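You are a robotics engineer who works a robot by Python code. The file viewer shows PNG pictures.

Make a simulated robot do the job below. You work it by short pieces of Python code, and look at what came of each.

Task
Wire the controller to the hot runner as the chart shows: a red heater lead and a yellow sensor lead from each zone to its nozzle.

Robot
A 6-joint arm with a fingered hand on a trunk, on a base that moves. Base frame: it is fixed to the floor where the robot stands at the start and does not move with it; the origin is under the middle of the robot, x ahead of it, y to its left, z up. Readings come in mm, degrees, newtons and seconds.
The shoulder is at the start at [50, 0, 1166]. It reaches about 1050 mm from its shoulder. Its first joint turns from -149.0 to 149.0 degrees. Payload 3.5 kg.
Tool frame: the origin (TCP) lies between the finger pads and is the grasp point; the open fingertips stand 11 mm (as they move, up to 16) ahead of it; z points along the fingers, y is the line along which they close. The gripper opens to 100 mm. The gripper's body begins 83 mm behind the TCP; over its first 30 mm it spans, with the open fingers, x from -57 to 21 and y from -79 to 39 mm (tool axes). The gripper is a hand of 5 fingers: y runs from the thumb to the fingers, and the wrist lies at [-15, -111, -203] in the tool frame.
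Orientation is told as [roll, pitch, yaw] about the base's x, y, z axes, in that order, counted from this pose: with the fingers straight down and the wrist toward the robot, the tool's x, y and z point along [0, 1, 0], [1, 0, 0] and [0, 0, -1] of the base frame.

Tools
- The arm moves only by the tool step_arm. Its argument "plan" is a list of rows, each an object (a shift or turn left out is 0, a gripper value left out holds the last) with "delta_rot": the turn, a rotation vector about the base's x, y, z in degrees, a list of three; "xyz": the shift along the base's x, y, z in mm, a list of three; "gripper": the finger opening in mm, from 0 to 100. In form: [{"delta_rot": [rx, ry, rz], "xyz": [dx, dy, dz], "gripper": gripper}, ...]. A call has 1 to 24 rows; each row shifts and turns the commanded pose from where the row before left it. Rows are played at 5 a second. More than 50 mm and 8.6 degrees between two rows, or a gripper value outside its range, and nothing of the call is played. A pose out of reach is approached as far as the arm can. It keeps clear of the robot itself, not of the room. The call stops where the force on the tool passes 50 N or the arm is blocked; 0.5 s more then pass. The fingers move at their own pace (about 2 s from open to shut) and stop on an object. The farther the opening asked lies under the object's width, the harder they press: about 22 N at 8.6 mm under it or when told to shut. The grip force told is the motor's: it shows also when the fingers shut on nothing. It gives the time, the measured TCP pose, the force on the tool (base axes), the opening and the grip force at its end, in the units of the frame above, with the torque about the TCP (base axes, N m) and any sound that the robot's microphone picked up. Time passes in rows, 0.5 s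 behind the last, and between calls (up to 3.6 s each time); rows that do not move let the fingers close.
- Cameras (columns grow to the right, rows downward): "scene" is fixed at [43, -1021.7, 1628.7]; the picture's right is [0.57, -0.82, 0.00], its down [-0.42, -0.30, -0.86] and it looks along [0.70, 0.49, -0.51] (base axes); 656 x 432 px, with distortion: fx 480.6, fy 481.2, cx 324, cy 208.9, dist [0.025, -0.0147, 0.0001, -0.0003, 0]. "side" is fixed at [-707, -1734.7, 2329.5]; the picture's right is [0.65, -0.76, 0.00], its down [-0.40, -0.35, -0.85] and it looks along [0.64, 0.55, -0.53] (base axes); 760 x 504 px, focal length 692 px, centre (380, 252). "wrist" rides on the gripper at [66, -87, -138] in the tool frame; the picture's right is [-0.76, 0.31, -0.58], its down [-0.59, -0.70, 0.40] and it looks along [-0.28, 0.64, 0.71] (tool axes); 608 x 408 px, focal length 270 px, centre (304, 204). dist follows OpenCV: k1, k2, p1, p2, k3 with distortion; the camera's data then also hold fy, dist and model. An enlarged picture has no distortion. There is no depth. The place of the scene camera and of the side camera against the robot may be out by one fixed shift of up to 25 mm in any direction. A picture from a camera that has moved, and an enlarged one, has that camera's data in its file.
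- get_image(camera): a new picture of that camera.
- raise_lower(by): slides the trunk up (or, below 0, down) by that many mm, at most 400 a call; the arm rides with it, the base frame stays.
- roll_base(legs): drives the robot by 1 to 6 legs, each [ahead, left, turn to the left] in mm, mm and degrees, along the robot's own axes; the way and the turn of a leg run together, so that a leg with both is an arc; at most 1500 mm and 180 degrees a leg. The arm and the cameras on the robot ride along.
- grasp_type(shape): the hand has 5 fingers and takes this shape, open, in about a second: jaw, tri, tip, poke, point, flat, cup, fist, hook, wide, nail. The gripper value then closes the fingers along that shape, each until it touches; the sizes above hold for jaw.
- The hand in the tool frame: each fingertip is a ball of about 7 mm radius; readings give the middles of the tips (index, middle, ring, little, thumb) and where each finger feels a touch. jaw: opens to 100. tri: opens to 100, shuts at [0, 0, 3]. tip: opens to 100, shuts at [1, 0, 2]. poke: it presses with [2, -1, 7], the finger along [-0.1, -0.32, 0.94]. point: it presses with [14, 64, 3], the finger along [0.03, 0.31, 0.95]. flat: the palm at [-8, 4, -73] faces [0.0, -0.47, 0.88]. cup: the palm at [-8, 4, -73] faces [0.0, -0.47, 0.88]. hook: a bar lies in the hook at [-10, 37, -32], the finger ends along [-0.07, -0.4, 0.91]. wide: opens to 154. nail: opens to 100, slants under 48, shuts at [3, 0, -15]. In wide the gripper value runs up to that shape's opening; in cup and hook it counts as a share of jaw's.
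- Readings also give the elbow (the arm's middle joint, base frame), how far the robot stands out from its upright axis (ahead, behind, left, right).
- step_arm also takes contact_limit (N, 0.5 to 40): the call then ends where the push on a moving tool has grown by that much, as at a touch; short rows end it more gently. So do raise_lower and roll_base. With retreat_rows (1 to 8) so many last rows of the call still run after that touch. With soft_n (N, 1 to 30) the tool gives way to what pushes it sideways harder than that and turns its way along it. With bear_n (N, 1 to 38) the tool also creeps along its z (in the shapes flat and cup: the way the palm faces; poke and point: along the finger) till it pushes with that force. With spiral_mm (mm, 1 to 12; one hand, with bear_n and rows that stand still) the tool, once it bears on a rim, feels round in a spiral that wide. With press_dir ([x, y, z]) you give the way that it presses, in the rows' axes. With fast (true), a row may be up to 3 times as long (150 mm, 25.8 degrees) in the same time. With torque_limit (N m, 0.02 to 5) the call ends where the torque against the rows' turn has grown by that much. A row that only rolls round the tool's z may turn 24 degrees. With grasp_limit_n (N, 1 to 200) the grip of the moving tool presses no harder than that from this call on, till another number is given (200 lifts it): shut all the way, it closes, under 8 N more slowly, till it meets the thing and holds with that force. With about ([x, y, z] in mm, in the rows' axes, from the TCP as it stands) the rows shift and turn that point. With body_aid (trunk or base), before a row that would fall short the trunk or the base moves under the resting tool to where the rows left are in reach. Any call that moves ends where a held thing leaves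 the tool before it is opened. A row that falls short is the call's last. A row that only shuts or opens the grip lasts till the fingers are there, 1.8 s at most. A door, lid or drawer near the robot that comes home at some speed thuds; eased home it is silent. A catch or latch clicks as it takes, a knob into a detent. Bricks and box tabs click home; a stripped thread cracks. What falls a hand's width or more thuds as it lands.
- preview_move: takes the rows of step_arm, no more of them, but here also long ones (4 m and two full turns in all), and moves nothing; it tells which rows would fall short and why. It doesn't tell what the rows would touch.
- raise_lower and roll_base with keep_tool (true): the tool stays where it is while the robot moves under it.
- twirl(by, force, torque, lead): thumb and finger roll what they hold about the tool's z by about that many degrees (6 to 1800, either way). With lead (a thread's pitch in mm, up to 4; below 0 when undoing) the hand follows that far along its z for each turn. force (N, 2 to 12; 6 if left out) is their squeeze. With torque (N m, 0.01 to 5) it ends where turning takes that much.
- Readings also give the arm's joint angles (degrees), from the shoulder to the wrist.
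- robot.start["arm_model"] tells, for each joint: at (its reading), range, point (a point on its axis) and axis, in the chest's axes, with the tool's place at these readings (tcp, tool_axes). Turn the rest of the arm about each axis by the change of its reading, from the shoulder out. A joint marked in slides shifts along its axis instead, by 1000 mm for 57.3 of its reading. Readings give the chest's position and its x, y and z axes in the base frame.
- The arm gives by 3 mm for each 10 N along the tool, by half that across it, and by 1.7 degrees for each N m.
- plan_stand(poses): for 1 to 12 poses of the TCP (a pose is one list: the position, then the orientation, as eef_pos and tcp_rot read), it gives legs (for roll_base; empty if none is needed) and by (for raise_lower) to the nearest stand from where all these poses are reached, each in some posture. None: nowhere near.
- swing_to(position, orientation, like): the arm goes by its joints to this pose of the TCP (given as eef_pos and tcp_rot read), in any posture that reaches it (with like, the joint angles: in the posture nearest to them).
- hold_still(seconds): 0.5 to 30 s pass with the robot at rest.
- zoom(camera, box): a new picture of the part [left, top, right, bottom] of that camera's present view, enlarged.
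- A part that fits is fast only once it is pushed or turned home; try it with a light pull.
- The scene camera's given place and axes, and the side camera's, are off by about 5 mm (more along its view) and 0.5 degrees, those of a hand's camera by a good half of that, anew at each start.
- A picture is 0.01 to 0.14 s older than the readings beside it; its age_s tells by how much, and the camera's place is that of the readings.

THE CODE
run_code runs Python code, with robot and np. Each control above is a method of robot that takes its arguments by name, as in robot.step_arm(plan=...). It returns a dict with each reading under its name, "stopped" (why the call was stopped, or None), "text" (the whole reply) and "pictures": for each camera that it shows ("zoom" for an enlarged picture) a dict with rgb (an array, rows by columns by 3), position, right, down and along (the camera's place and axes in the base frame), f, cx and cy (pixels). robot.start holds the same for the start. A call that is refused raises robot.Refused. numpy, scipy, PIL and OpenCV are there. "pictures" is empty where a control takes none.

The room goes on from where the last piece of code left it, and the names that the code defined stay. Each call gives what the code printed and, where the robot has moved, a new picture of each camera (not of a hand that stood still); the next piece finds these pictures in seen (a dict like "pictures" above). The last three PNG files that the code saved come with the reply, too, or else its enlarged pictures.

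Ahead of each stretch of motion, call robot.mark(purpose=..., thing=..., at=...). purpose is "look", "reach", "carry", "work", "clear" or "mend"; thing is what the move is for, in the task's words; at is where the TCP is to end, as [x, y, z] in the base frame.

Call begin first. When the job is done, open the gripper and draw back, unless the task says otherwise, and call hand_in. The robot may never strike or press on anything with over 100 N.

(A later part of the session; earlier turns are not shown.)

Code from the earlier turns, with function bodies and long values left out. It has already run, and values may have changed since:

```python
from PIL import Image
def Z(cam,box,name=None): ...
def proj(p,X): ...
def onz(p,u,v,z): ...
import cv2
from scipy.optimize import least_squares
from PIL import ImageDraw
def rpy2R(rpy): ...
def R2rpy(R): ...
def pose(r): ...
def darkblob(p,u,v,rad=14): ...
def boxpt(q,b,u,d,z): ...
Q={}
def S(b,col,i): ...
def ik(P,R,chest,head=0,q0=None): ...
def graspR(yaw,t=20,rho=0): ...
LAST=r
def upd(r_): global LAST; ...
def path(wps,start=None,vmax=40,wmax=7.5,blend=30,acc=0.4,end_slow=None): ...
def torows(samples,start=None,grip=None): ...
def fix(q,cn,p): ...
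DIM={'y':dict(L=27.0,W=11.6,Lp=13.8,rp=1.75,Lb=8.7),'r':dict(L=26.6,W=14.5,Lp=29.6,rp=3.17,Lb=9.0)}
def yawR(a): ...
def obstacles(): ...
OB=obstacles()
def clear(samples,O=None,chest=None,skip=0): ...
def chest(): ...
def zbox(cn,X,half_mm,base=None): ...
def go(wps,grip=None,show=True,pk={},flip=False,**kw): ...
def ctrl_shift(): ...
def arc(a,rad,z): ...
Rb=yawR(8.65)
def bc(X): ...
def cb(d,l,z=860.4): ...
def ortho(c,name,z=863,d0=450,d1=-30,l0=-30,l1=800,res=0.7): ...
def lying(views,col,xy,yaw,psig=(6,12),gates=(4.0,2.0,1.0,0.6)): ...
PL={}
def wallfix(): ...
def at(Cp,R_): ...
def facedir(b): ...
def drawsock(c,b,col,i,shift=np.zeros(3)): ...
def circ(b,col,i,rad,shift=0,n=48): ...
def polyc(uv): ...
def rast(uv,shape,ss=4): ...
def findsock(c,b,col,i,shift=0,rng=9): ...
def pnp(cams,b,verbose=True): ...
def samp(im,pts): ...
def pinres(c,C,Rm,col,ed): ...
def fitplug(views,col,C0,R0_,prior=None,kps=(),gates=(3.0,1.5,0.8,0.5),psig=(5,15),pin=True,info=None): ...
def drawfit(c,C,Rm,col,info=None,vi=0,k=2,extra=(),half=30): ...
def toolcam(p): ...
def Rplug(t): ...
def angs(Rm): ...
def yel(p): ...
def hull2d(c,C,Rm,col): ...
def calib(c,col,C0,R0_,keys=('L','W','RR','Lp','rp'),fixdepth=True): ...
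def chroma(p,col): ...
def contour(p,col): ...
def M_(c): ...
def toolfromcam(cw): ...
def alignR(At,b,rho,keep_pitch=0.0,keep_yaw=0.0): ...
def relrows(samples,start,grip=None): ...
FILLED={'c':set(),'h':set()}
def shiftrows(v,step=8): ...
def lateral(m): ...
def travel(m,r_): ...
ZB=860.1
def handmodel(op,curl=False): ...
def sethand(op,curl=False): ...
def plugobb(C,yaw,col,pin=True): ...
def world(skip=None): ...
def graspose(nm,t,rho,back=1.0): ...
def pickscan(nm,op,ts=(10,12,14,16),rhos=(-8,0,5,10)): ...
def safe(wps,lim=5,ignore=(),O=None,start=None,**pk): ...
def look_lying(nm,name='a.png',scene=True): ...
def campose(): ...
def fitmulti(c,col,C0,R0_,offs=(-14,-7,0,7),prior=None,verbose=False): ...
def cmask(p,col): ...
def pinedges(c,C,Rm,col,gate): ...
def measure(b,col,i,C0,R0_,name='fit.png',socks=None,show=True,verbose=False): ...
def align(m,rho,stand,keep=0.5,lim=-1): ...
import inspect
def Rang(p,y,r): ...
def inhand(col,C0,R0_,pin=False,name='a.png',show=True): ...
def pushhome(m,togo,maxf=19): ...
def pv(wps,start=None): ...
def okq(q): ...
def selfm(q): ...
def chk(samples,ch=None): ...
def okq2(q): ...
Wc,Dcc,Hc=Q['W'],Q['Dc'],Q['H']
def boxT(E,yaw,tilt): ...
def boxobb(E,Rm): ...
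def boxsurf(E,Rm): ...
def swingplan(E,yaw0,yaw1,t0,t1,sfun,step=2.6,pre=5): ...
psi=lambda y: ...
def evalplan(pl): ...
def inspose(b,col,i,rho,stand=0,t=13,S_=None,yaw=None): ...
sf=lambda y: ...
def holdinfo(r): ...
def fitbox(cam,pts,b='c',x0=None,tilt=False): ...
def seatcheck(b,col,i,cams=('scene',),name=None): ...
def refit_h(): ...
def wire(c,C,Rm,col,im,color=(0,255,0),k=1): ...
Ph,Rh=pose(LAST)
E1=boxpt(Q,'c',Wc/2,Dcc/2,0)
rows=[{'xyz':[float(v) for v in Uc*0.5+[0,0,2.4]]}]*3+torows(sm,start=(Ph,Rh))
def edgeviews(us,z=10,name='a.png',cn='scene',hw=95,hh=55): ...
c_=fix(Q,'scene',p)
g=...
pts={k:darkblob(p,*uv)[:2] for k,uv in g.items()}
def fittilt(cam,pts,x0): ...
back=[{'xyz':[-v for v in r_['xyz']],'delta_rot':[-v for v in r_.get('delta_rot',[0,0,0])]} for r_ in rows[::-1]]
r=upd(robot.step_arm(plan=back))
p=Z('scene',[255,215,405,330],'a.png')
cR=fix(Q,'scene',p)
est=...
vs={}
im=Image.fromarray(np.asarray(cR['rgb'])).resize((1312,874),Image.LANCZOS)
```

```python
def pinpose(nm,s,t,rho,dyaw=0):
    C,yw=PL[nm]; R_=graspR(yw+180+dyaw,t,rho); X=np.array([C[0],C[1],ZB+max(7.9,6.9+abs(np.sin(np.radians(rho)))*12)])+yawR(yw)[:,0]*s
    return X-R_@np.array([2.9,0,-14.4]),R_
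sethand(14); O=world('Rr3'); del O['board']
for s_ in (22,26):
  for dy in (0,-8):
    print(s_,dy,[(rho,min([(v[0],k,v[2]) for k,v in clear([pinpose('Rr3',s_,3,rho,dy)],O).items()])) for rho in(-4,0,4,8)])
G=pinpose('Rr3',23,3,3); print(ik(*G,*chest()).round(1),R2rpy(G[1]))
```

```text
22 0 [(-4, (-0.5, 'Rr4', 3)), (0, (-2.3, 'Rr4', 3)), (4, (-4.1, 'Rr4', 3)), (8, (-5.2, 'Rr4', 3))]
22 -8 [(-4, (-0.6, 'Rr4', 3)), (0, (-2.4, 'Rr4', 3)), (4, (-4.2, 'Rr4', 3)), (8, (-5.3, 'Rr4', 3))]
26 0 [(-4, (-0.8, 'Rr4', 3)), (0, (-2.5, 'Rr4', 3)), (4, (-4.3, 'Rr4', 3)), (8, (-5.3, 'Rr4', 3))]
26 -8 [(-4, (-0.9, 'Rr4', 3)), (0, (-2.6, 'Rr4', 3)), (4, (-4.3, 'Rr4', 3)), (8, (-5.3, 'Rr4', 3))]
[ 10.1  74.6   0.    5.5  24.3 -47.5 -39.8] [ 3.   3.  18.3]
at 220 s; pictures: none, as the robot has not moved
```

```python
sethand(14); O=world('Rr4'); del O['board']
print([(s_,rho,min([(v[0],k,v[2]) for k,v in clear([pinpose('Rr4',s_,2,rho)],O).items()])) for s_ in(24,28) for rho in(0,5,9)])
G=pinpose('Rr4',26,2,5); Pa,Ra=pose(LAST)
robot.mark(purpose='clear',thing='controller',at=[float(v) for v in Pa+[0,0,45]])
r=upd(robot.step_arm(plan=[{'xyz':[0,0,-1],'gripper':125},{},{},{'xyz':[0,0,12]},{'xyz':[4,-6,22]},{'xyz':[10,-14,18]}])); print(r['eef_pos'],r['force'],r['stopped'])
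r=upd(robot.grasp_type(shape='nail')); print(r['grip_width'],r['fingertips'])
wps=[(np.array([800,-350,1050.]),rpy2R([3,2,40])),(G[0]+[-15,25,75],G[1]),(G[0]+[0,0,24],G[1])]
sethand(60); safe(wps,lim=5,ignore=('R','board'))
robot.mark(purpose='reach',thing='red heater lead 4, right plug (to draw its cord loose)',at=[float(v) for v in G[0]])
r=go(wps,grip=15)
C2,y2=look_lying('Rr4')
```

```text
[(24, 0, (6.4, 'Rr3p', 0)), (24, 5, (6.9, 'Rr3p', 0)), (24, 9, (7.2, 'Rr5', 6)), (28, 0, (10.2, 'Rr3p', 0)), (28, 5, (9.3, 'Rr5', 3)), (28, 9, (7.3, 'Rr5', 3))]
[709.4, -149.9, 1049.1] [0.3, 0.1, -0.8] None
99.1 [[0.2, 56.3, -0.3], [-9.0, -7.6, -26.1], [-23.7, -13.5, -33.6], [-34.2, -13.1, -40.8], [-2.2, -57.7, 2.9]]
rows 16 [] {'Rr5': (7.7, 14, 3)}
stopped: None | t: 226.6 | eef_pos: [933.1, -590.1, 877.2] | tcp_rot: [1.9, 4.8, 8.6] | force: [-0.2, 0.6, 0.7] | moment: [0.0, 0.01, 0.02] | grip_width: 15.7 | grasp_force: 0.0 | fingertips: [[3.0, 14.8, -15.5], [-7.9, -10.9, -32.2], [-23.1, -17.5, -41.5], [-33.4, -16.0, -49.1], [2.6, -15.5, -14.4]] | joint angles: [10.3, 78.0, 0.0, 7.2, 15.4, -48.7, -25.5] | joints allow a turn about the tool's z of: [150.0, -120.0]
Rr4 was [ 926.5 -562.7] -81.1 now [ 928.4 -561.6] -80.7 [(562, 20)] 32.2
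at 227 s; pictures: scene, wrist, side, a.png
```

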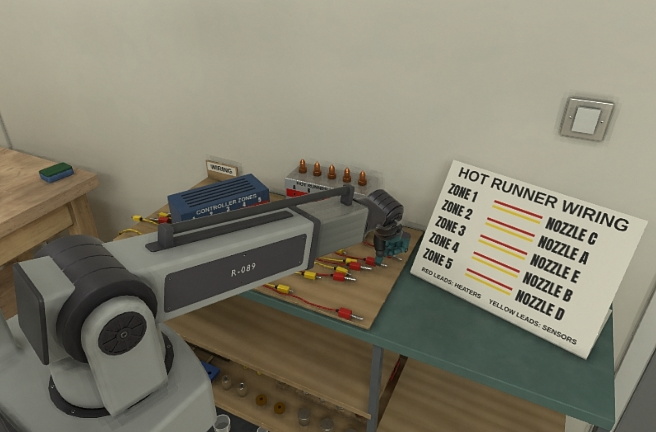

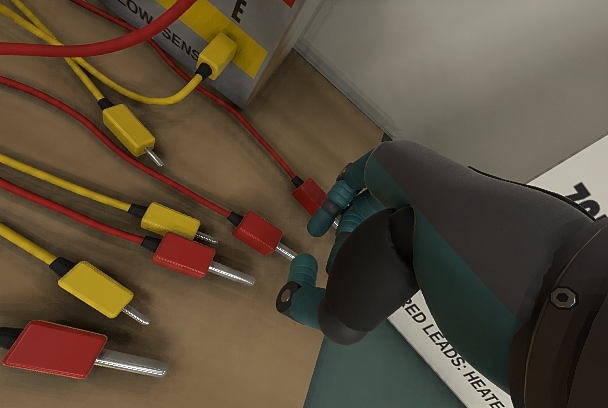

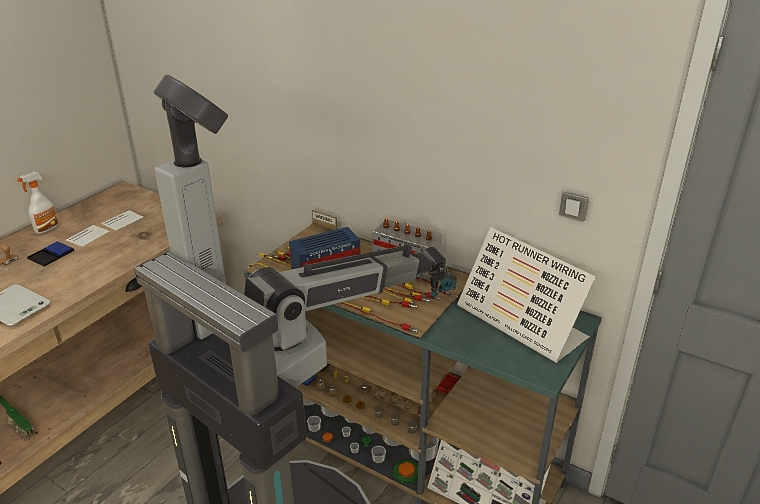

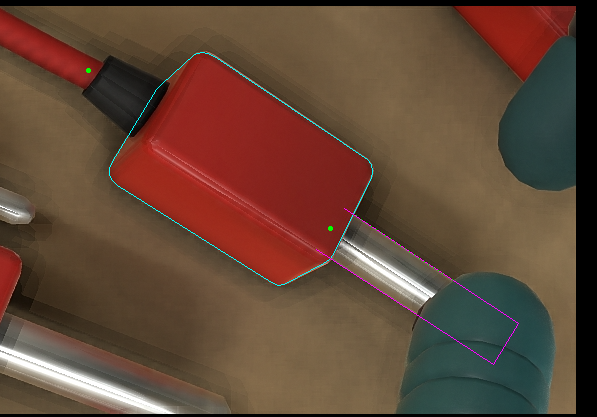

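```python
PL['Rr4']=(C2,y2)
Z('wrist',[170,10,290,90],'b.png')
ref_top=Z('scene',[110,160,280,260]); 
def descend(G,**kw):
    Pc,Rc,Pn,Rn=campose(); sm=path([G],start=(Pc,Rc),vmax=9); rows=torows(sm,start=(Pc,Rc))
    r=upd(robot.step_arm(plan=rows,**kw)); print('down',r['eef_pos'],r['force'],r.get('touch'),r['stopped']); return r
G=pinpose('Rr4',25,2,5); r=descend(G,contact_limit=3)
r=upd(robot.step_arm(plan=[{'gripper':0},{}],grasp_limit_n=200)); holdinfo(r); print(r['grip_width'],r['fingertips'][0],r['fingertips'][4])
Z('wrist',[230,185,350,290],'a.png');
```

```text
down [930.3, -589.2, 852.5] [0.8, -0.2, 2.5] [[6.6, 12.6, -6.7], None, None, None, None] None
[931.2, -589.5, 853.3] [2.3, 4.8, 9.2] F [0.0, 1.7, 3.7] M [0.06, -0.01, -0.01] 22.5 [[3.6, 1.5, -11.5], None, None, None, [1.6, -2.2, -12.7]] None None
0.0 [5.6, 5.9, -17.2] [2.8, -7.3, -16.0]
at 230 s; pictures: scene, wrist, side, b.png, a.png
```

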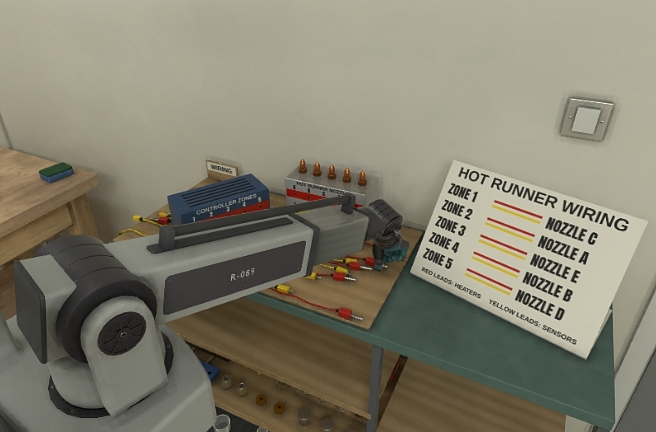

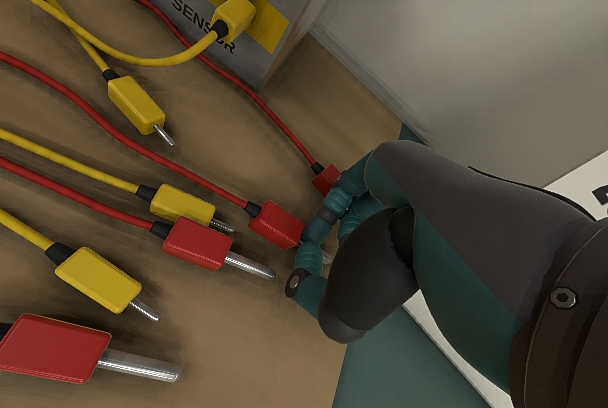

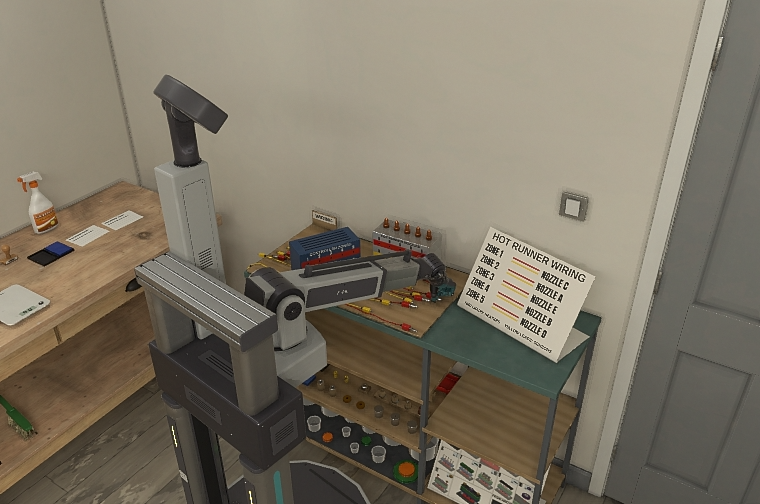

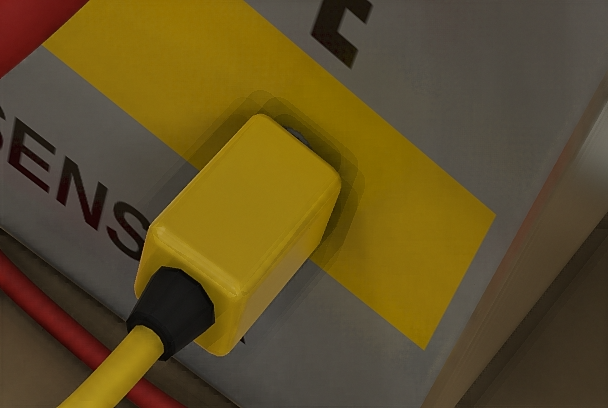

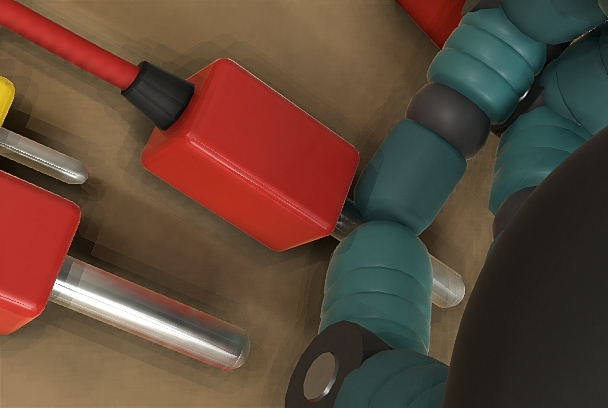

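```python
def bodypose(nm,s,t,rho,rev=False,dz=0):
    C,yw=PL[nm]; R_=graspR(yw+(180 if rev else 0),t,rho); X=np.array([C[0],C[1],ZB+max(DIM[nm[1]]['W']/2,6.6+abs(np.sin(np.radians(rho)))*15)+dz])+yawR(yw)[:,0]*s
    return X-R_@np.array([2.9,0,-14.4]),R_
sethand(21); O=world('Rr4'); del O['board']
print([(s_,rho,min([(v[0],k,v[2]) for k,v in clear([bodypose('Rr4',s_,2,rho,True)],O).items()])) for s_ in(-4,0) for rho in(8,12,16)])
G=bodypose('Rr4',-2,2,13,True)
robot.mark(purpose='mend',thing='red heater lead 4, right plug: regrip by the body',at=[float(v) for v in G[0]])
r=upd(robot.step_arm(plan=[{'xyz':[0,0,4],'gripper':22},{'xyz':[0,0,7]}])); 
r=go([(G[0]+[0,0,17],G[1])],show=False,pk=dict(vmax=12,wmax=4)); print(r['eef_pos'],r['grip_width'])
C2,y2=look_lying('Rr4')
```

```text
[(-4, 8, (0.2, 'Rr3p', 0)), (-4, 12, (3.1, 'Rr3p', 0)), (-4, 16, (5.3, 'Rr5', 8)), (0, 8, (-0.0, 'Rr3p', 0)), (0, 12, (2.9, 'Rr3p', 0)), (0, 16, (4.6, 'Rr5', 8))]
[924.1, -563.0, 873.0] 22.2
Rr4 was [ 928.4 -561.6] -80.7 now [ 925.9 -563.1] -76.8 [(444, 7)] 13.4
at 232 s; pictures: scene, wrist, side, a.png
```

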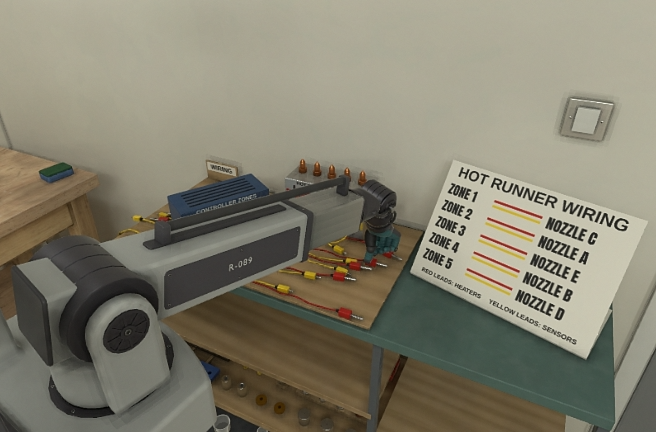

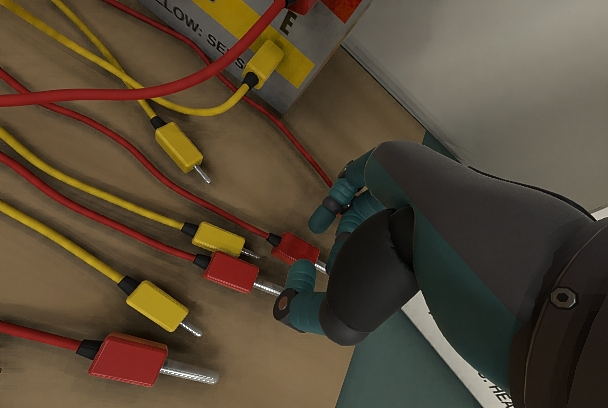

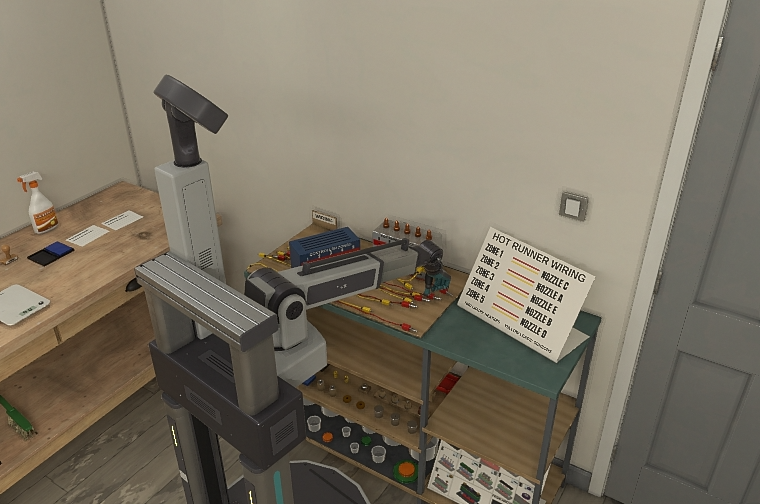

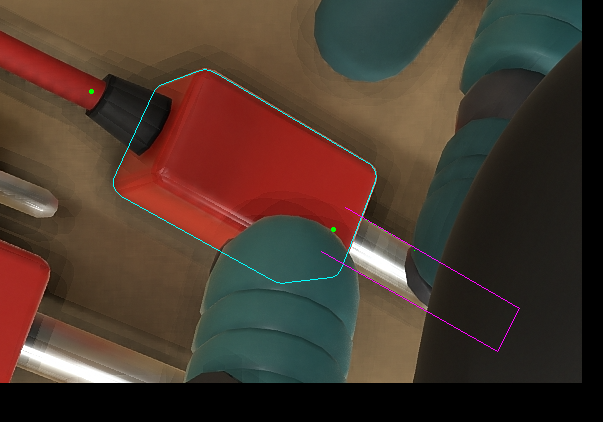

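```python
PL['Rr4']=(C2,y2); G=bodypose('Rr4',-2,2,13,True); r=descend(G,contact_limit=3)
r=upd(robot.step_arm(plan=[{'gripper':0},{}],grasp_limit_n=200)); holdinfo(r); print(r['grip_width'])
assert r['grip_width']>5
def topshift(ref,box=[110,160,280,260]):
    p=Z('scene',box); out=[]
    for X in (boxpt(Q,'c',-95,25,Hc),boxpt(Q,'c',95,25,Hc)):
        u,v=np.round(proj(fix(Q,'scene',ref),X)).astype(int); g=lambda im:np.asarray(im['rgb']).astype(np.float32).mean(-1)
        T=g(ref)[v-16:v+16,u-26:u+26]; Wn=g(p)[v-56:v+56,u-66:u+66]; sc=cv2.matchTemplate(Wn,T,cv2.TM_CCOEFF_NORMED); j,k=np.unravel_index(sc.argmax(),sc.shape); out.append((int(k-40),int(j-40),round(float(sc.max()),2)))
    return out
pd_=-Rb[:,1]; Ps=np.array(r['eef_pos'])
robot.mark(purpose='mend',thing='red heater lead 4: draw its cord loose from under the controller',at=[float(v) for v in Ps+pd_*45])
r=upd(robot.step_arm(plan=[{'xyz':[float(v) for v in pd_*3+[0,0,2.5]]}]+shiftrows(pd_*21,3.5),contact_limit=12)); holdinfo(r); print('moved',(np.array(r['eef_pos'])-Ps)@pd_,topshift(ref_top))
```

```text
down [920.9, -562.9, 857.0] [1.3, -0.1, 0.4] [[5.5, 18.1, -5.9], None, None, None, None] stopped in row 4: the force on the tool changed by as much as was asked; the commanded pose now lies on the row's line, as far along as the tool got
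[921.0, -563.3, 856.8] [2.0, 12.9, 12.7] F [-0.1, -0.4, 0.3] M [0.0, 0.01, -0.03] 22.3 [[3.3, 7.7, -13.8], None, None, None, [2.3, -7.9, -15.4]] None None
9.8
[923.1, -579.4, 860.3] [1.9, 12.9, 12.7] F [-0.8, 8.4, 0.1] M [-0.1, -0.04, 0.04] 21.8 [[4.2, 7.4, -14.5], None, None, None, [4.4, -9.1, -13.0]] stopped in row 7: the force on the tool changed by as much as was asked; the commanded pose now lies on the row's line, as far along as the tool got None
moved 16.232706809069985 [(0, 0, 0.99), (0, 0, 0.98)]
at 238 s; pictures: scene, wrist, side, 607_zoom.png
```

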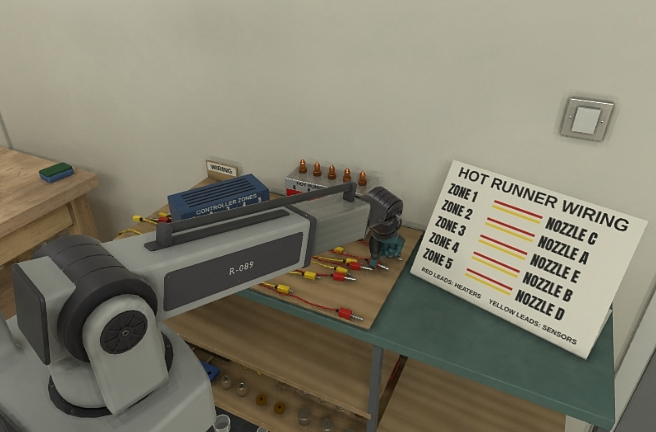

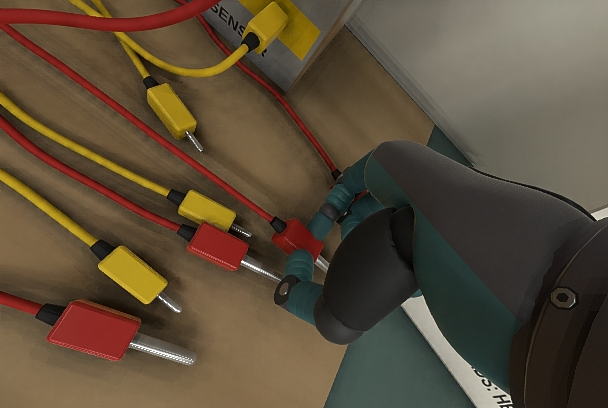

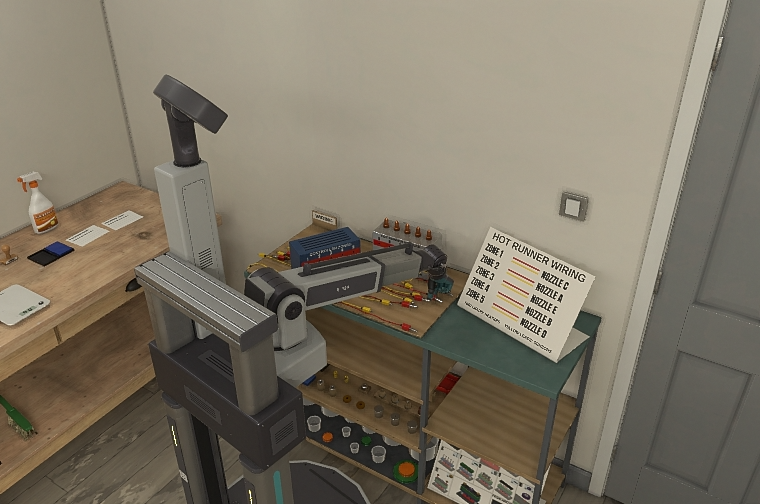

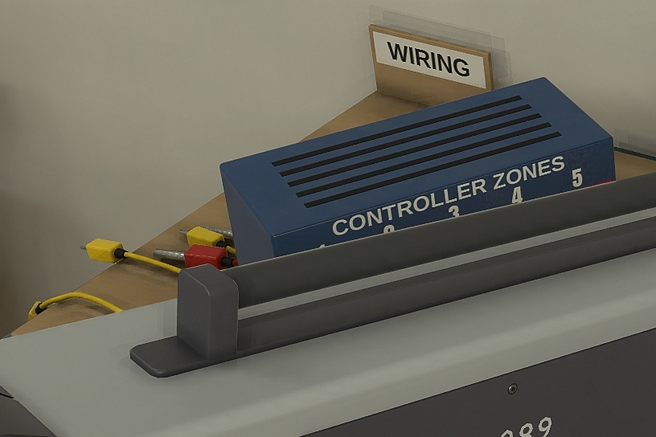

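```python
def pullsteps(n,step=3.0,maxf=24):
    for k in range(n):
        r=upd(robot.step_arm(plan=shiftrows(pd_*step,3))); t_=r.get('touch') or [None]*5; sh=topshift(ref_top)
        print('moved',round((np.array(r['eef_pos'])-Ps)@pd_,1),r['force'],r['grip_width'],r['fingertips'][0],r['fingertips'][4],sh,r['stopped'],r.get('heard'))
        if r['stopped'] or -np.array(r['force'])@pd_>maxf or max(abs(v) for s_ in sh for v in s_[:2])>3: break
pullsteps(6)
Z('wrist',[230,185,350,290],'a.png');
```

```text
moved 16.2 [-2.7, 12.1, 2.1] 7.7 [3.9, 9.4, -16.4] [6.2, -14.4, -14.0] [(0, 0, 0.99), (0, 0, 0.99)] None None
moved 20.5 [-0.4, 10.8, 0.6] 7.5 [4.3, 10.9, -15.8] [5.9, -12.8, -13.8] [(0, 0, 0.99), (0, 0, 0.99)] None None
moved 23.4 [-3.9, 14.8, 1.6] 8.3 [3.7, 12.4, -15.0] [6.1, -12.8, -15.1] [(0, 0, 0.98), (1, 0, 0.97)] None None
moved 25.7 [-2.2, 14.7, 2.1] 8.0 [3.2, 11.8, -13.4] [2.9, -10.9, -15.0] [(0, 0, 0.98), (1, 0, 0.96)] None None
moved 33.3 [0.0, 0.2, -0.1] 0.1 [5.3, 3.8, -17.2] [1.2, -3.8, -18.7] [(2, 0, 0.93), (0, 1, 0.94)] stopped in row 1: the held thing left the tool; the commanded pose is now the measured one None
at 242 s; pictures: scene, wrist, side, a.png
```

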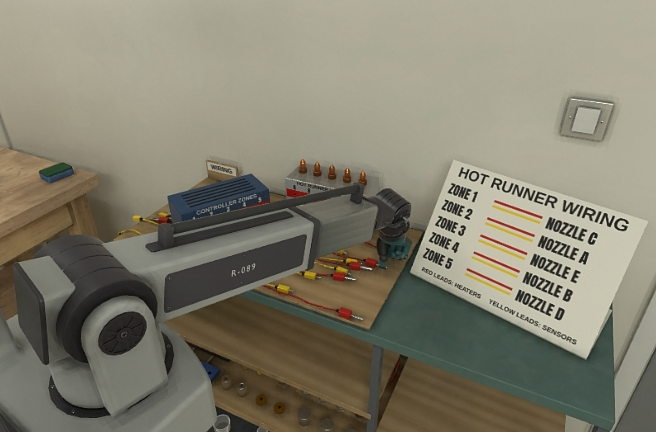

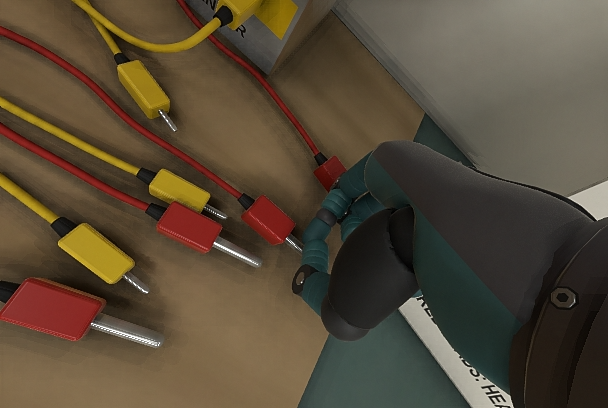

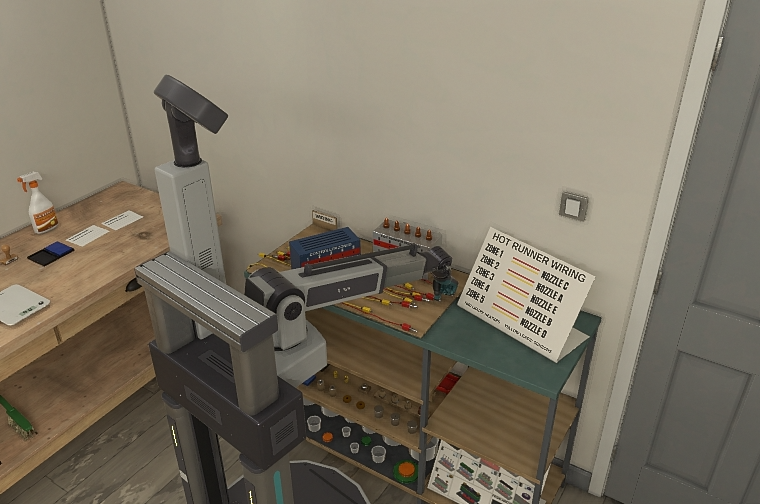

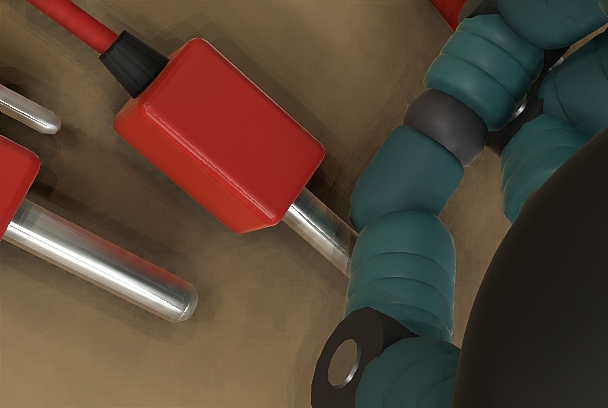

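```python
p=Z('scene',[110,160,280,260]); c_=fix(Q,'scene',p)
for nm,uv,z_ in(('Ly2',(105,251),868),('Ly3',(206,237),867),('Lr2',(206,258),868)): print(nm,bc(onz(c_,*uv,z_)).round())
for k in ('Ly1','Ly2','Ly3','Ly4','Lr2','Lr3','Lr4'): PL.pop(k)
sethand(24); O=world('Lr1'); del O['board']
for t in(-6,0,6): print(t,[(rho,min([(v[0],k,v[2]) for k,v in clear([bodypose('Lr1',-1,t,rho)],O).items()]+[(99,'',0)])) for rho in(-8,0,5)])
G=bodypose('Lr1',-1,0,0); print(ik(*G,*chest()).round(1))
Pa,Ra=pose(LAST)
wps=[(Pa+[-4,0,45],Ra),(np.array([790,-400,1035.]),rpy2R([1,4,6])),(np.array([660,-150,1050.]),G[1]),(G[0]+[-6,12,130],G[1]),(G[0]+[0,0,26],G[1])]
safe(wps,lim=5,ignore=('R','L','board'))
```

```text
Ly2 [102.  -7.]
Ly3 [153.  46.]
Lr2 [129.  68.]
-6 [(-8, (31.6, 'c', 10)), (0, (27.4, 'c', 10)), (5, (21.8, 'c', 13))]
0 [(-8, (29.7, 'c', 10)), (0, (24.6, 'c', 13)), (5, (19.0, 'c', 13))]
6 [(-8, (28.0, 'c', 10)), (0, (21.7, 'c', 13)), (5, (16.5, 'c', 13))]
[-59.9  73.3   0.    4.  -37.1 -57.2  73.4]
rows 23 [(7, 3, np.float64(-1.1)), (8, 3, np.float64(-2.1)), (9, 3, np.float64(-2.7)), (10, 3, np.float64(-3.1)), (11, 3, np.float64(-3.2)), (12, 3, np.float64(-3.1)), (13, 3, np.float64(-2.7)), (14, 3, np.float64(-2.2)), (15, 3, np.float64(-1.4)), (16, 3, np.float64(-0.3))] {'Lr1': (14.6, 21, 3)}
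Traceback (most recent call last):
  File "code137", line 9, in <module>
    safe(wps,lim=5,ignore=('R','L','board'))
    ~~~~^^^^^^^^^^^^^^^^^^^^^^^^^^^^^^^^^^^^
  File "code79", line 5, in safe
    assert not bad and all(v[0]>lim for k,v in cl.items() if not any(k.startswith(g) for g in ignore))
           ^^^^^^^^^^^^^^^^^^^^^^^^^^^^^^^^^^^^^^^^^^^^^^^^^^^^^^^^^^^^^^^^^^^^^^^^^^^^^^^^^^^^^^^^^^^
AssertionError
at 242 s; pictures: 621_zoom.png
```

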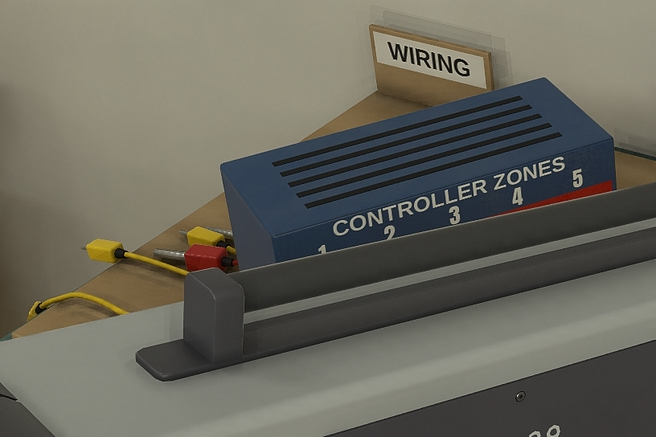

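```python
wps=[(Pa+[-4,0,45],Ra),(np.array([880,-470,1030.]),rpy2R([1,6,8])),(np.array([800,-240,1052.]),G[1]),(np.array([690,-70,1040.]),G[1]),(G[0]+[0,8,100],G[1]),(G[0]+[0,0,26],G[1])]
safe(wps,lim=5,ignore=('R','L','board'))
robot.mark(purpose='reach',thing='red heater lead 1, left plug (as a rest for the controller)',at=[float(v) for v in G[0]])
r=go(wps,grip=24)
C2,y2=look_lying('Lr1')
w=robot.get_image(camera='wrist')['pictures']['wrist']; cw=fix(Q,'wrist',w); ortho(cw,'b.png',z=866,d0=330,d1=-20,l0=-60,l1=300,res=0.5);
```

```text
rows 23 [] {'Lr1': (14.6, 21, 3)}
stopped: None | t: 247.8 | eef_pos: [636.4, -48.5, 879.8] | tcp_rot: [-0.3, -0.2, 2.4] | force: [-0.5, 0.1, -0.8] | moment: [-0.02, 0.01, -0.01] | grip_width: 23.1 | grasp_force: 0.0 | fingertips: [[2.9, 18.7, -15.0], [-9.4, -12.7, -32.4], [-24.1, -16.7, -40.9], [-33.0, -15.7, -48.6], [3.2, -18.7, -14.4]] | joint angles: [-59.6, 75.9, 0.0, 3.5, -36.0, -59.3, 71.2] | joints allow a turn about the tool's z of: [110.0, -210.0]
Lr1 was [637.8 -42.8] 92.5 now [639.9 -37.3] 96.5 [(577, 35)] 22.0
at 248 s; pictures: scene, wrist, side, a.png, b.png
```

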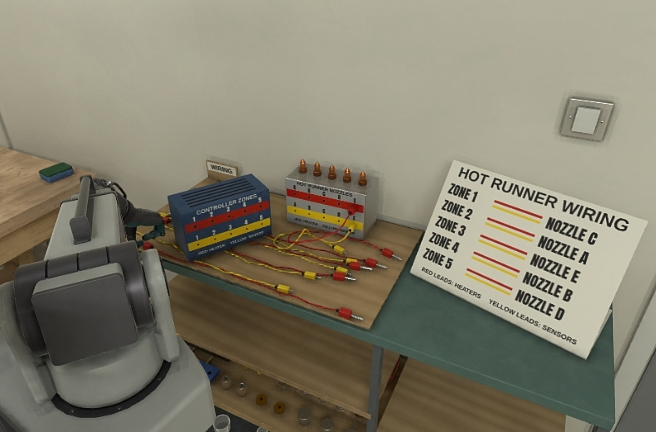

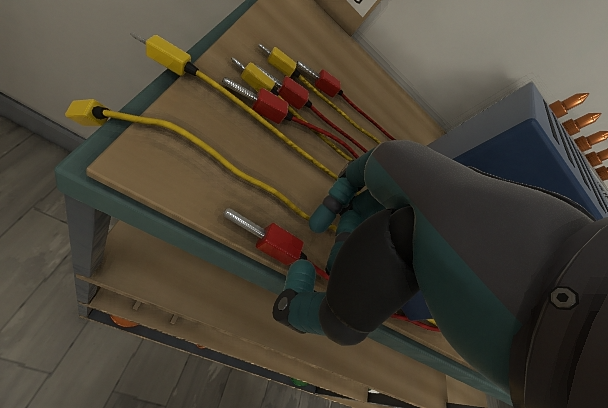

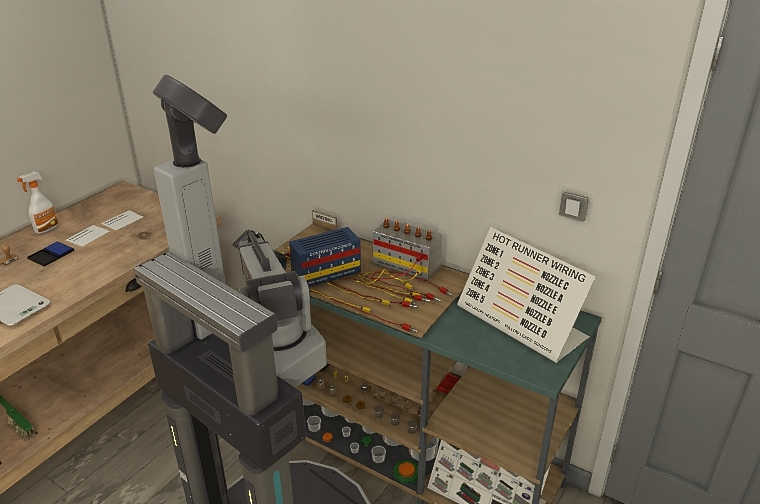

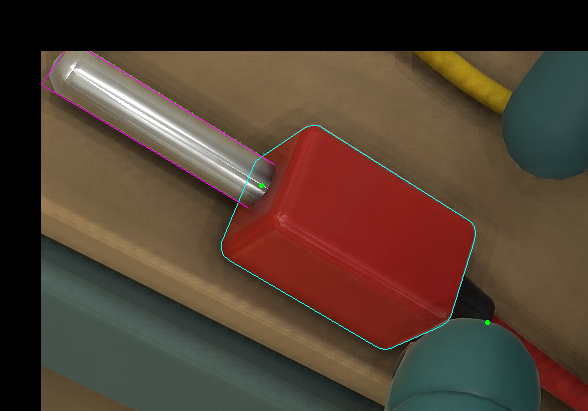

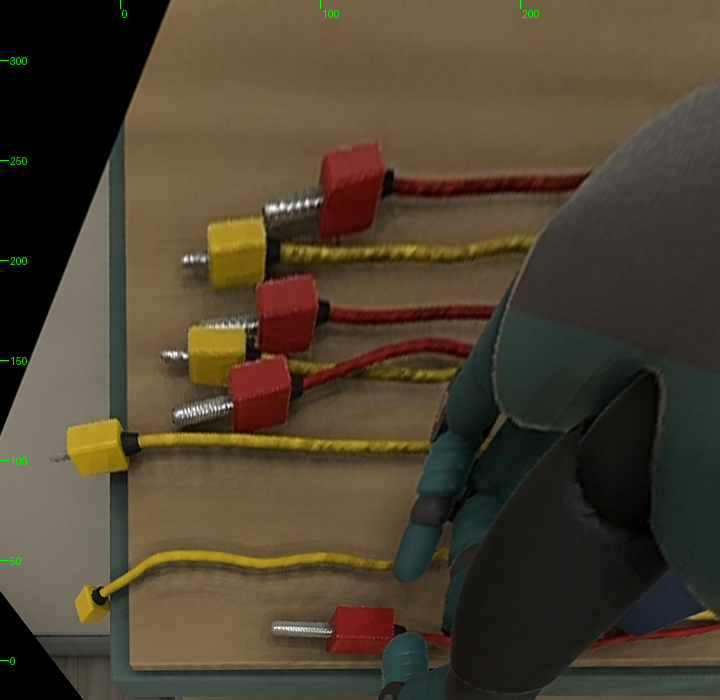

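```python
PL['Lr1']=(C2,y2)
for nm,(d_,l_,yw) in {'Lr4':(230,116,108),'Ly4':(203,59,102),'Lr3':(170,83,101),'Ly3':(151,49,98),'Lr2':(130,70,110)}.items(): PL[nm]=(cb(d_,l_,867),yw)
p=Z('scene',[170,185,290,265]); c_=fix(Q,'scene',p)
def refit(b,tilt=False,cn='scene'):
    c_=fix(Q,cn,zbox(cn,boxpt(Q,b,0,0,72),85)); pts={}
    for k in 'ry':
        for i in range(5):
            if (k,i) in FILLED[b]: continue
            try: pts[(k,i)]=darkblob(c_,*proj(c_,S(b,k,i)))[:2]
            except Exception: pass
    return fitbox(c_,pts,b,tilt=tilt),len(pts)
print(refit('c'),refit('c',True),Q['cx'],Q['cy'],Q['ca'])
sethand(20); O={'c':OB['c']}
for l_ in(135,143,150):
    PL['tmp']=None; PL.pop('tmp')
    for t in(-4,-10):
        R_=graspR(100,t,0); G=at(cb(122,l_,870),R_); print(l_,t,clear([G],O),np.hypot(276-122,286-l_).round())
```

```text
((array([ 773. , -220.4,  -22.6]), np.float64(0.5952491431032456)), 10) ((array([ 769.7, -224.1,  -22.1,    3.2,   -0.4]), np.float64(0.2559457522485218)), 10) 772.5 -222.3 -21.7
135 -4 {'c': (-13.5, 0, 13)} 216.0
135 -10 {'c': (-0.8, 0, 13)} 216.0
143 -4 {'c': (-18.2, 0, 14)} 210.0
143 -10 {'c': (-8.7, 0, 13)} 210.0
150 -4 {'c': (-22.3, 0, 14)} 205.0
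150 -10 {'c': (-14.4, 0, 13)} 205.0
at 248 s; pictures: 627_zoom.png, 629_zoom.png, 631_zoom.png
```

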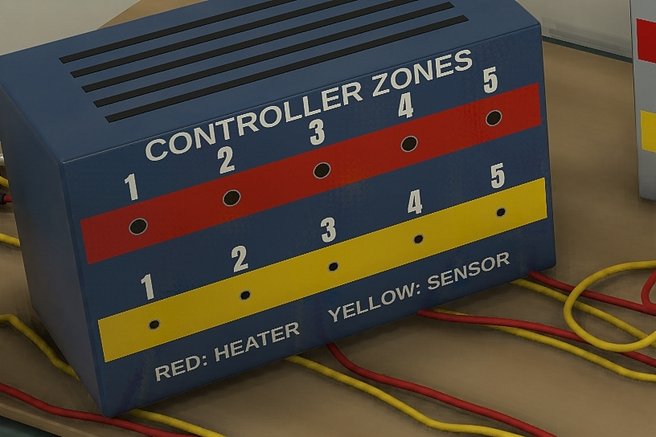

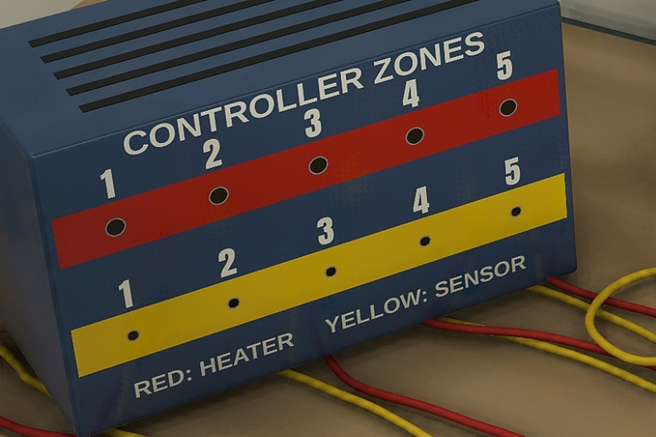

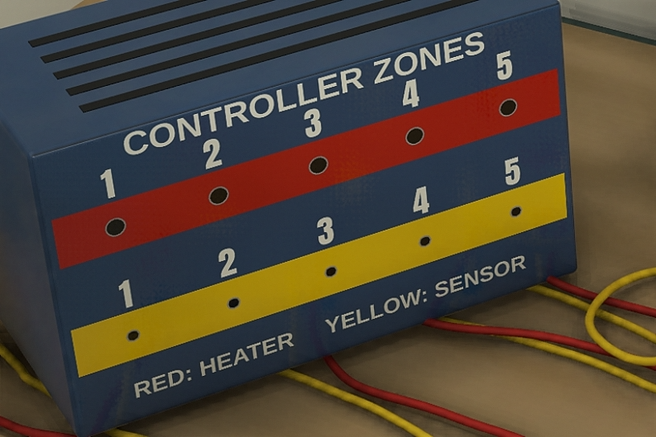

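```python
Q['cx'],Q['cy'],Q['ca']=771.0,-222.6,-22.3; OB['c']=obstacles()['c']
G=bodypose('Lr1',-1,-15,0); Gp=at(cb(122,137,869.0),graspR(100,-19,0))
sethand(20); wps=[(G[0]+[2,0,16],G[1]),(Gp[0]+[-8,2,20],Gp[1]),Gp]
print(clear(path(wps,start=G),{'c':OB['c']}),chk(path(wps,start=G)))
r=descend(G,contact_limit=4)
r=upd(robot.step_arm(plan=[{'gripper':0}],grasp_limit_n=18)); holdinfo(r); print(r['grip_width'])
assert r['grip_width']>6
robot.mark(purpose='carry',thing='red heater lead 1, left plug: lay it behind the controller as a rest',at=[float(v) for v in Gp[0]])
r=go(wps[:2]+[(Gp[0]+[0,0,6],Gp[1])],pk=dict(vmax=18,blend=10))
```

```text
{'c': (-1.0, 2, 9)} []
down [641.3, -44.8, 854.7] [-0.4, 0.2, 0.7] None None
[641.2, -44.8, 854.7] [-14.9, -0.2, 6.7] F [-0.4, 0.1, 0.9] M [0.06, 0.03, -0.01] 18.1 [[6.0, 7.9, -14.8], None, None, None, [5.4, -8.6, -14.1]] None None
9.2
stopped: None | t: 253.4 | eef_pos: [751.4, -44.5, 863.2] | tcp_rot: [-18.9, 0.1, 9.8] | force: [-4.8, -0.9, 1.7] | moment: [0.0, -0.02, -0.07] | grip_width: 7.8 | grasp_force: 17.7 | fingertips: [[4.9, 10.3, -15.3], [-7.2, -15.8, -48.6], [-23.4, -18.4, -55.6], [-32.0, -16.4, -63.3], [5.6, -15.4, -12.2]] | touch: [[6.1, 7.7, -15.1], None, None, None, [4.2, -9.7, -10.9]] | joint angles: [-53.6, 76.2, 0.0, 9.5, -41.7, -64.5, 52.0] | joints allow a turn about the tool's z of: [90.0, -160.0]
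at 254 s; pictures: scene, wrist, side
```

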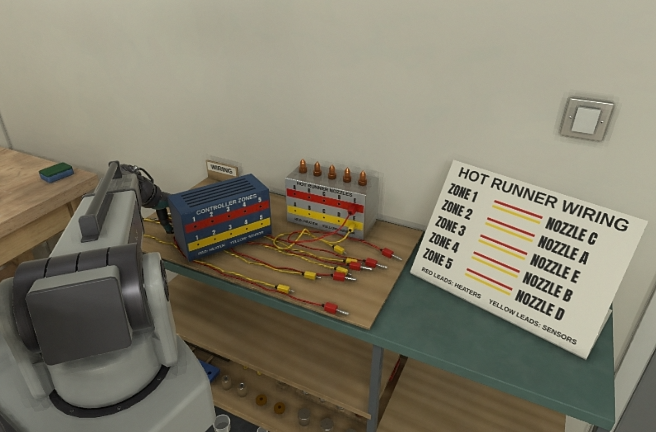

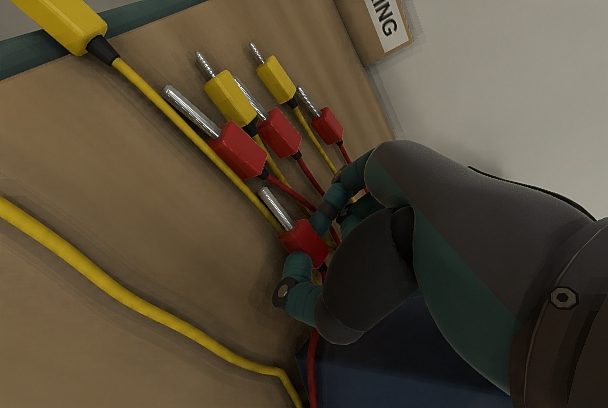

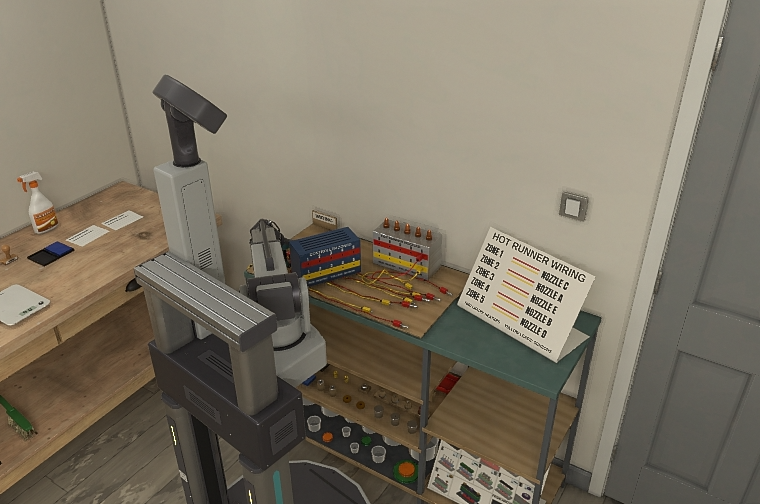

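```python
r=upd(robot.step_arm(plan=[{'xyz':[-3,-1,-2.5]},{'xyz':[-2,-1,-3]}])); holdinfo(r)
robot.mark(purpose='clear',thing='red heater lead 1, left plug',at=[745,-25,900])
r=upd(robot.step_arm(plan=[{'gripper':22}])); print(r['force'])
r=upd(robot.step_arm(plan=[{'xyz':[0,3,9]},{'xyz':[-1,6,14]},{'xyz':[-1,4,9]}])); print(r['eef_pos'],r['force'],r['stopped'])
w=robot.get_image(camera='wrist')['pictures']['wrist']; cw=fix(Q,'wrist',w); ortho(cw,'b.png',z=868,d0=260,d1=-20,l0=-20,l1=280,res=0.4);
```

```text
[746.8, -47.0, 858.9] [-18.7, -0.1, 9.8] F [-0.1, 0.7, 3.6] M [0.1, 0.0, -0.04] 17.9 [[5.1, 6.7, -16.0], None, None, None, [4.0, -10.4, -13.2]] None None
[-0.1, 0.9, 0.3]
[744.4, -34.9, 887.5] [0.0, 0.5, -0.6] None
at 258 s; pictures: scene, wrist, side, b.png
```

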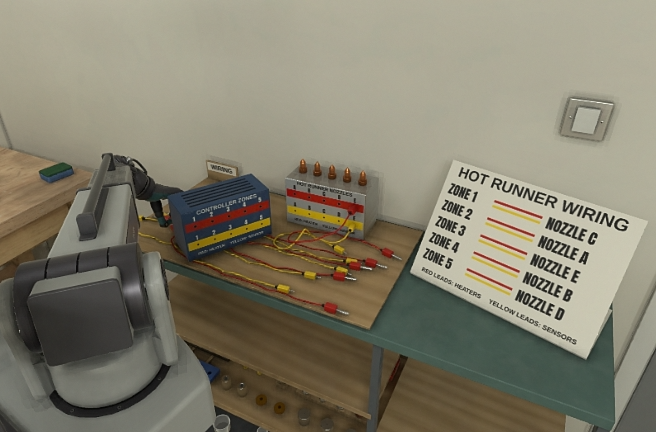

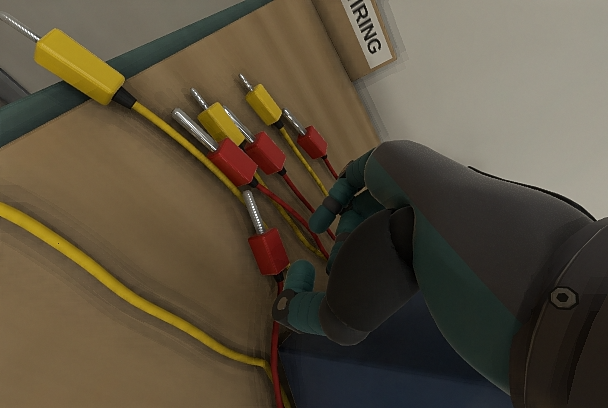

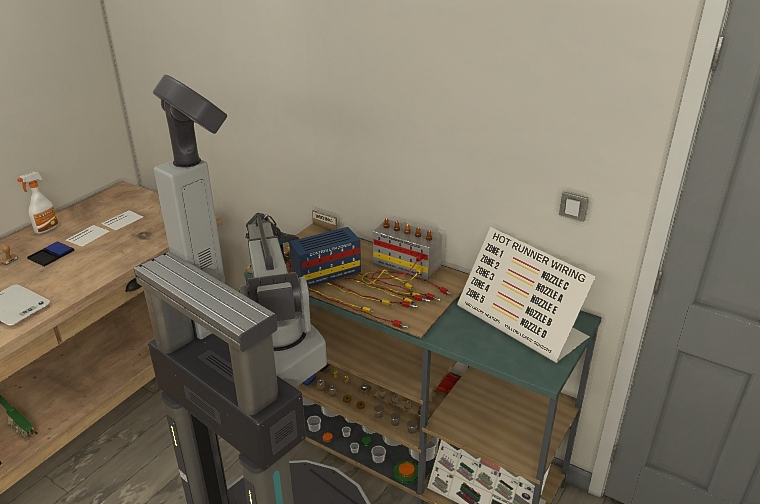

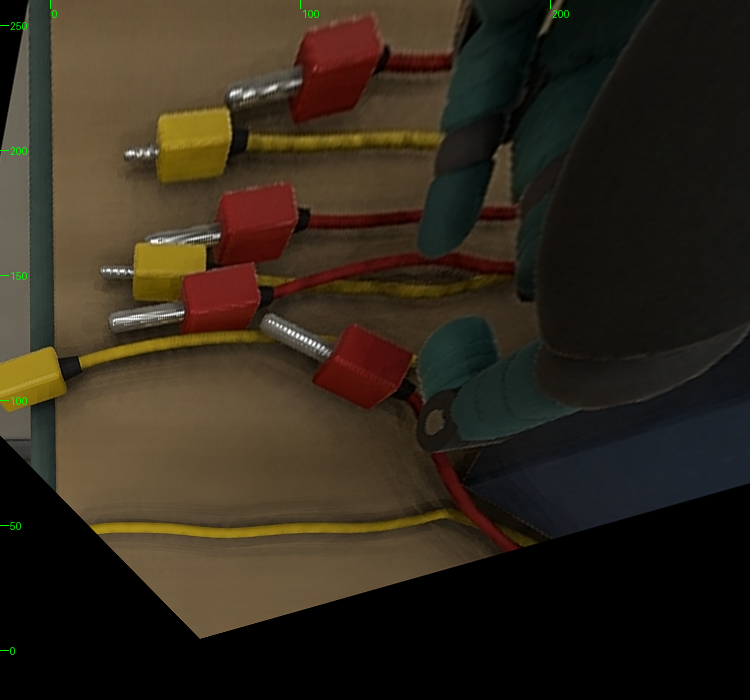

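```python
C2,y2=lying([fix(Q,'wrist',zbox('wrist',cb(114,126,868),26))],'r',cb(114,126)[:2],72,psig=(4,10))[:2]; PL['Lr1']=(C2,y2); print(bc(C2),y2)
def endgrasp(u_from_end=14,z=997.0,far=False):
    Rg_=rpy2R([0,0,Q['ca']+90]); tgt=boxpt(Q,'c',(Wc/2-u_from_end) if far else (-Wc/2+u_from_end),Dcc/2+4,0); tgt[2]=z; return tgt,Rg_
def endcheck(far=False,dz=2.5,name='a.png',box=[160,150,460,351]):
    w=robot.get_image(camera='wrist')['pictures']['wrist']; cw=fix(Q,'wrist',w); Pc,Rc=toolfromcam(cw)
    a=Z('wrist',box); ca=fix(Q,'wrist',a); im=Image.fromarray(np.asarray(a['rgb'])); dr=ImageDraw.Draw(im)
    for d_ in (0,Dcc):
        for z_ in (dz,Hc+dz):
            X=boxpt(Q,'c',Wc/2 if far else -Wc/2,d_,z_); u,v=proj(ca,X); dr.ellipse([u-3,v-3,u+3,v+3],outline=(0,255,0))
        print(d_,(Rc.T@(X-Pc)).round(1))
    im.save(name)
tgt,Rg_=endgrasp(13); Pa,Ra=pose(LAST); sethand(22)
wps=[(Pa+[-6,22,90],Ra),(np.array([715,-45,1040.]),rpy2R([-6,0,38])),(tgt+[0,0,36],Rg_)]
safe(wps,lim=3,ignore=('R','L','board'))
robot.mark(purpose='reach',thing='controller, near end',at=[float(v) for v in tgt])
r=go(wps,grip=100,show=False); print(r['eef_pos'],r['stopped'])
r=upd(robot.grasp_type(shape='wide'))
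r=go([(tgt,Rg_)],pk=dict(vmax=10),contact_limit=4,grip=135,show=False); holdinfo(r); endcheck()
```

```text
[112.2 124. ] 72.52824899997353
rows 13 [] {}
[695.4, -126.8, 1034.7] None
[694.5, -129.1, 995.2] [0.1, 0.1, 67.7] F [0.4, 0.6, 0.7] M [0.03, 0.0, 0.04] 0.1 [None, None, None, None, [-0.7, -57.0, -13.4]] None None
0 [ 12.7 -55.9 -11.7]
109.02033971307232 [ 12.5  53.1 -11.7]
at 264 s; pictures: scene, wrist, side, a.png
```

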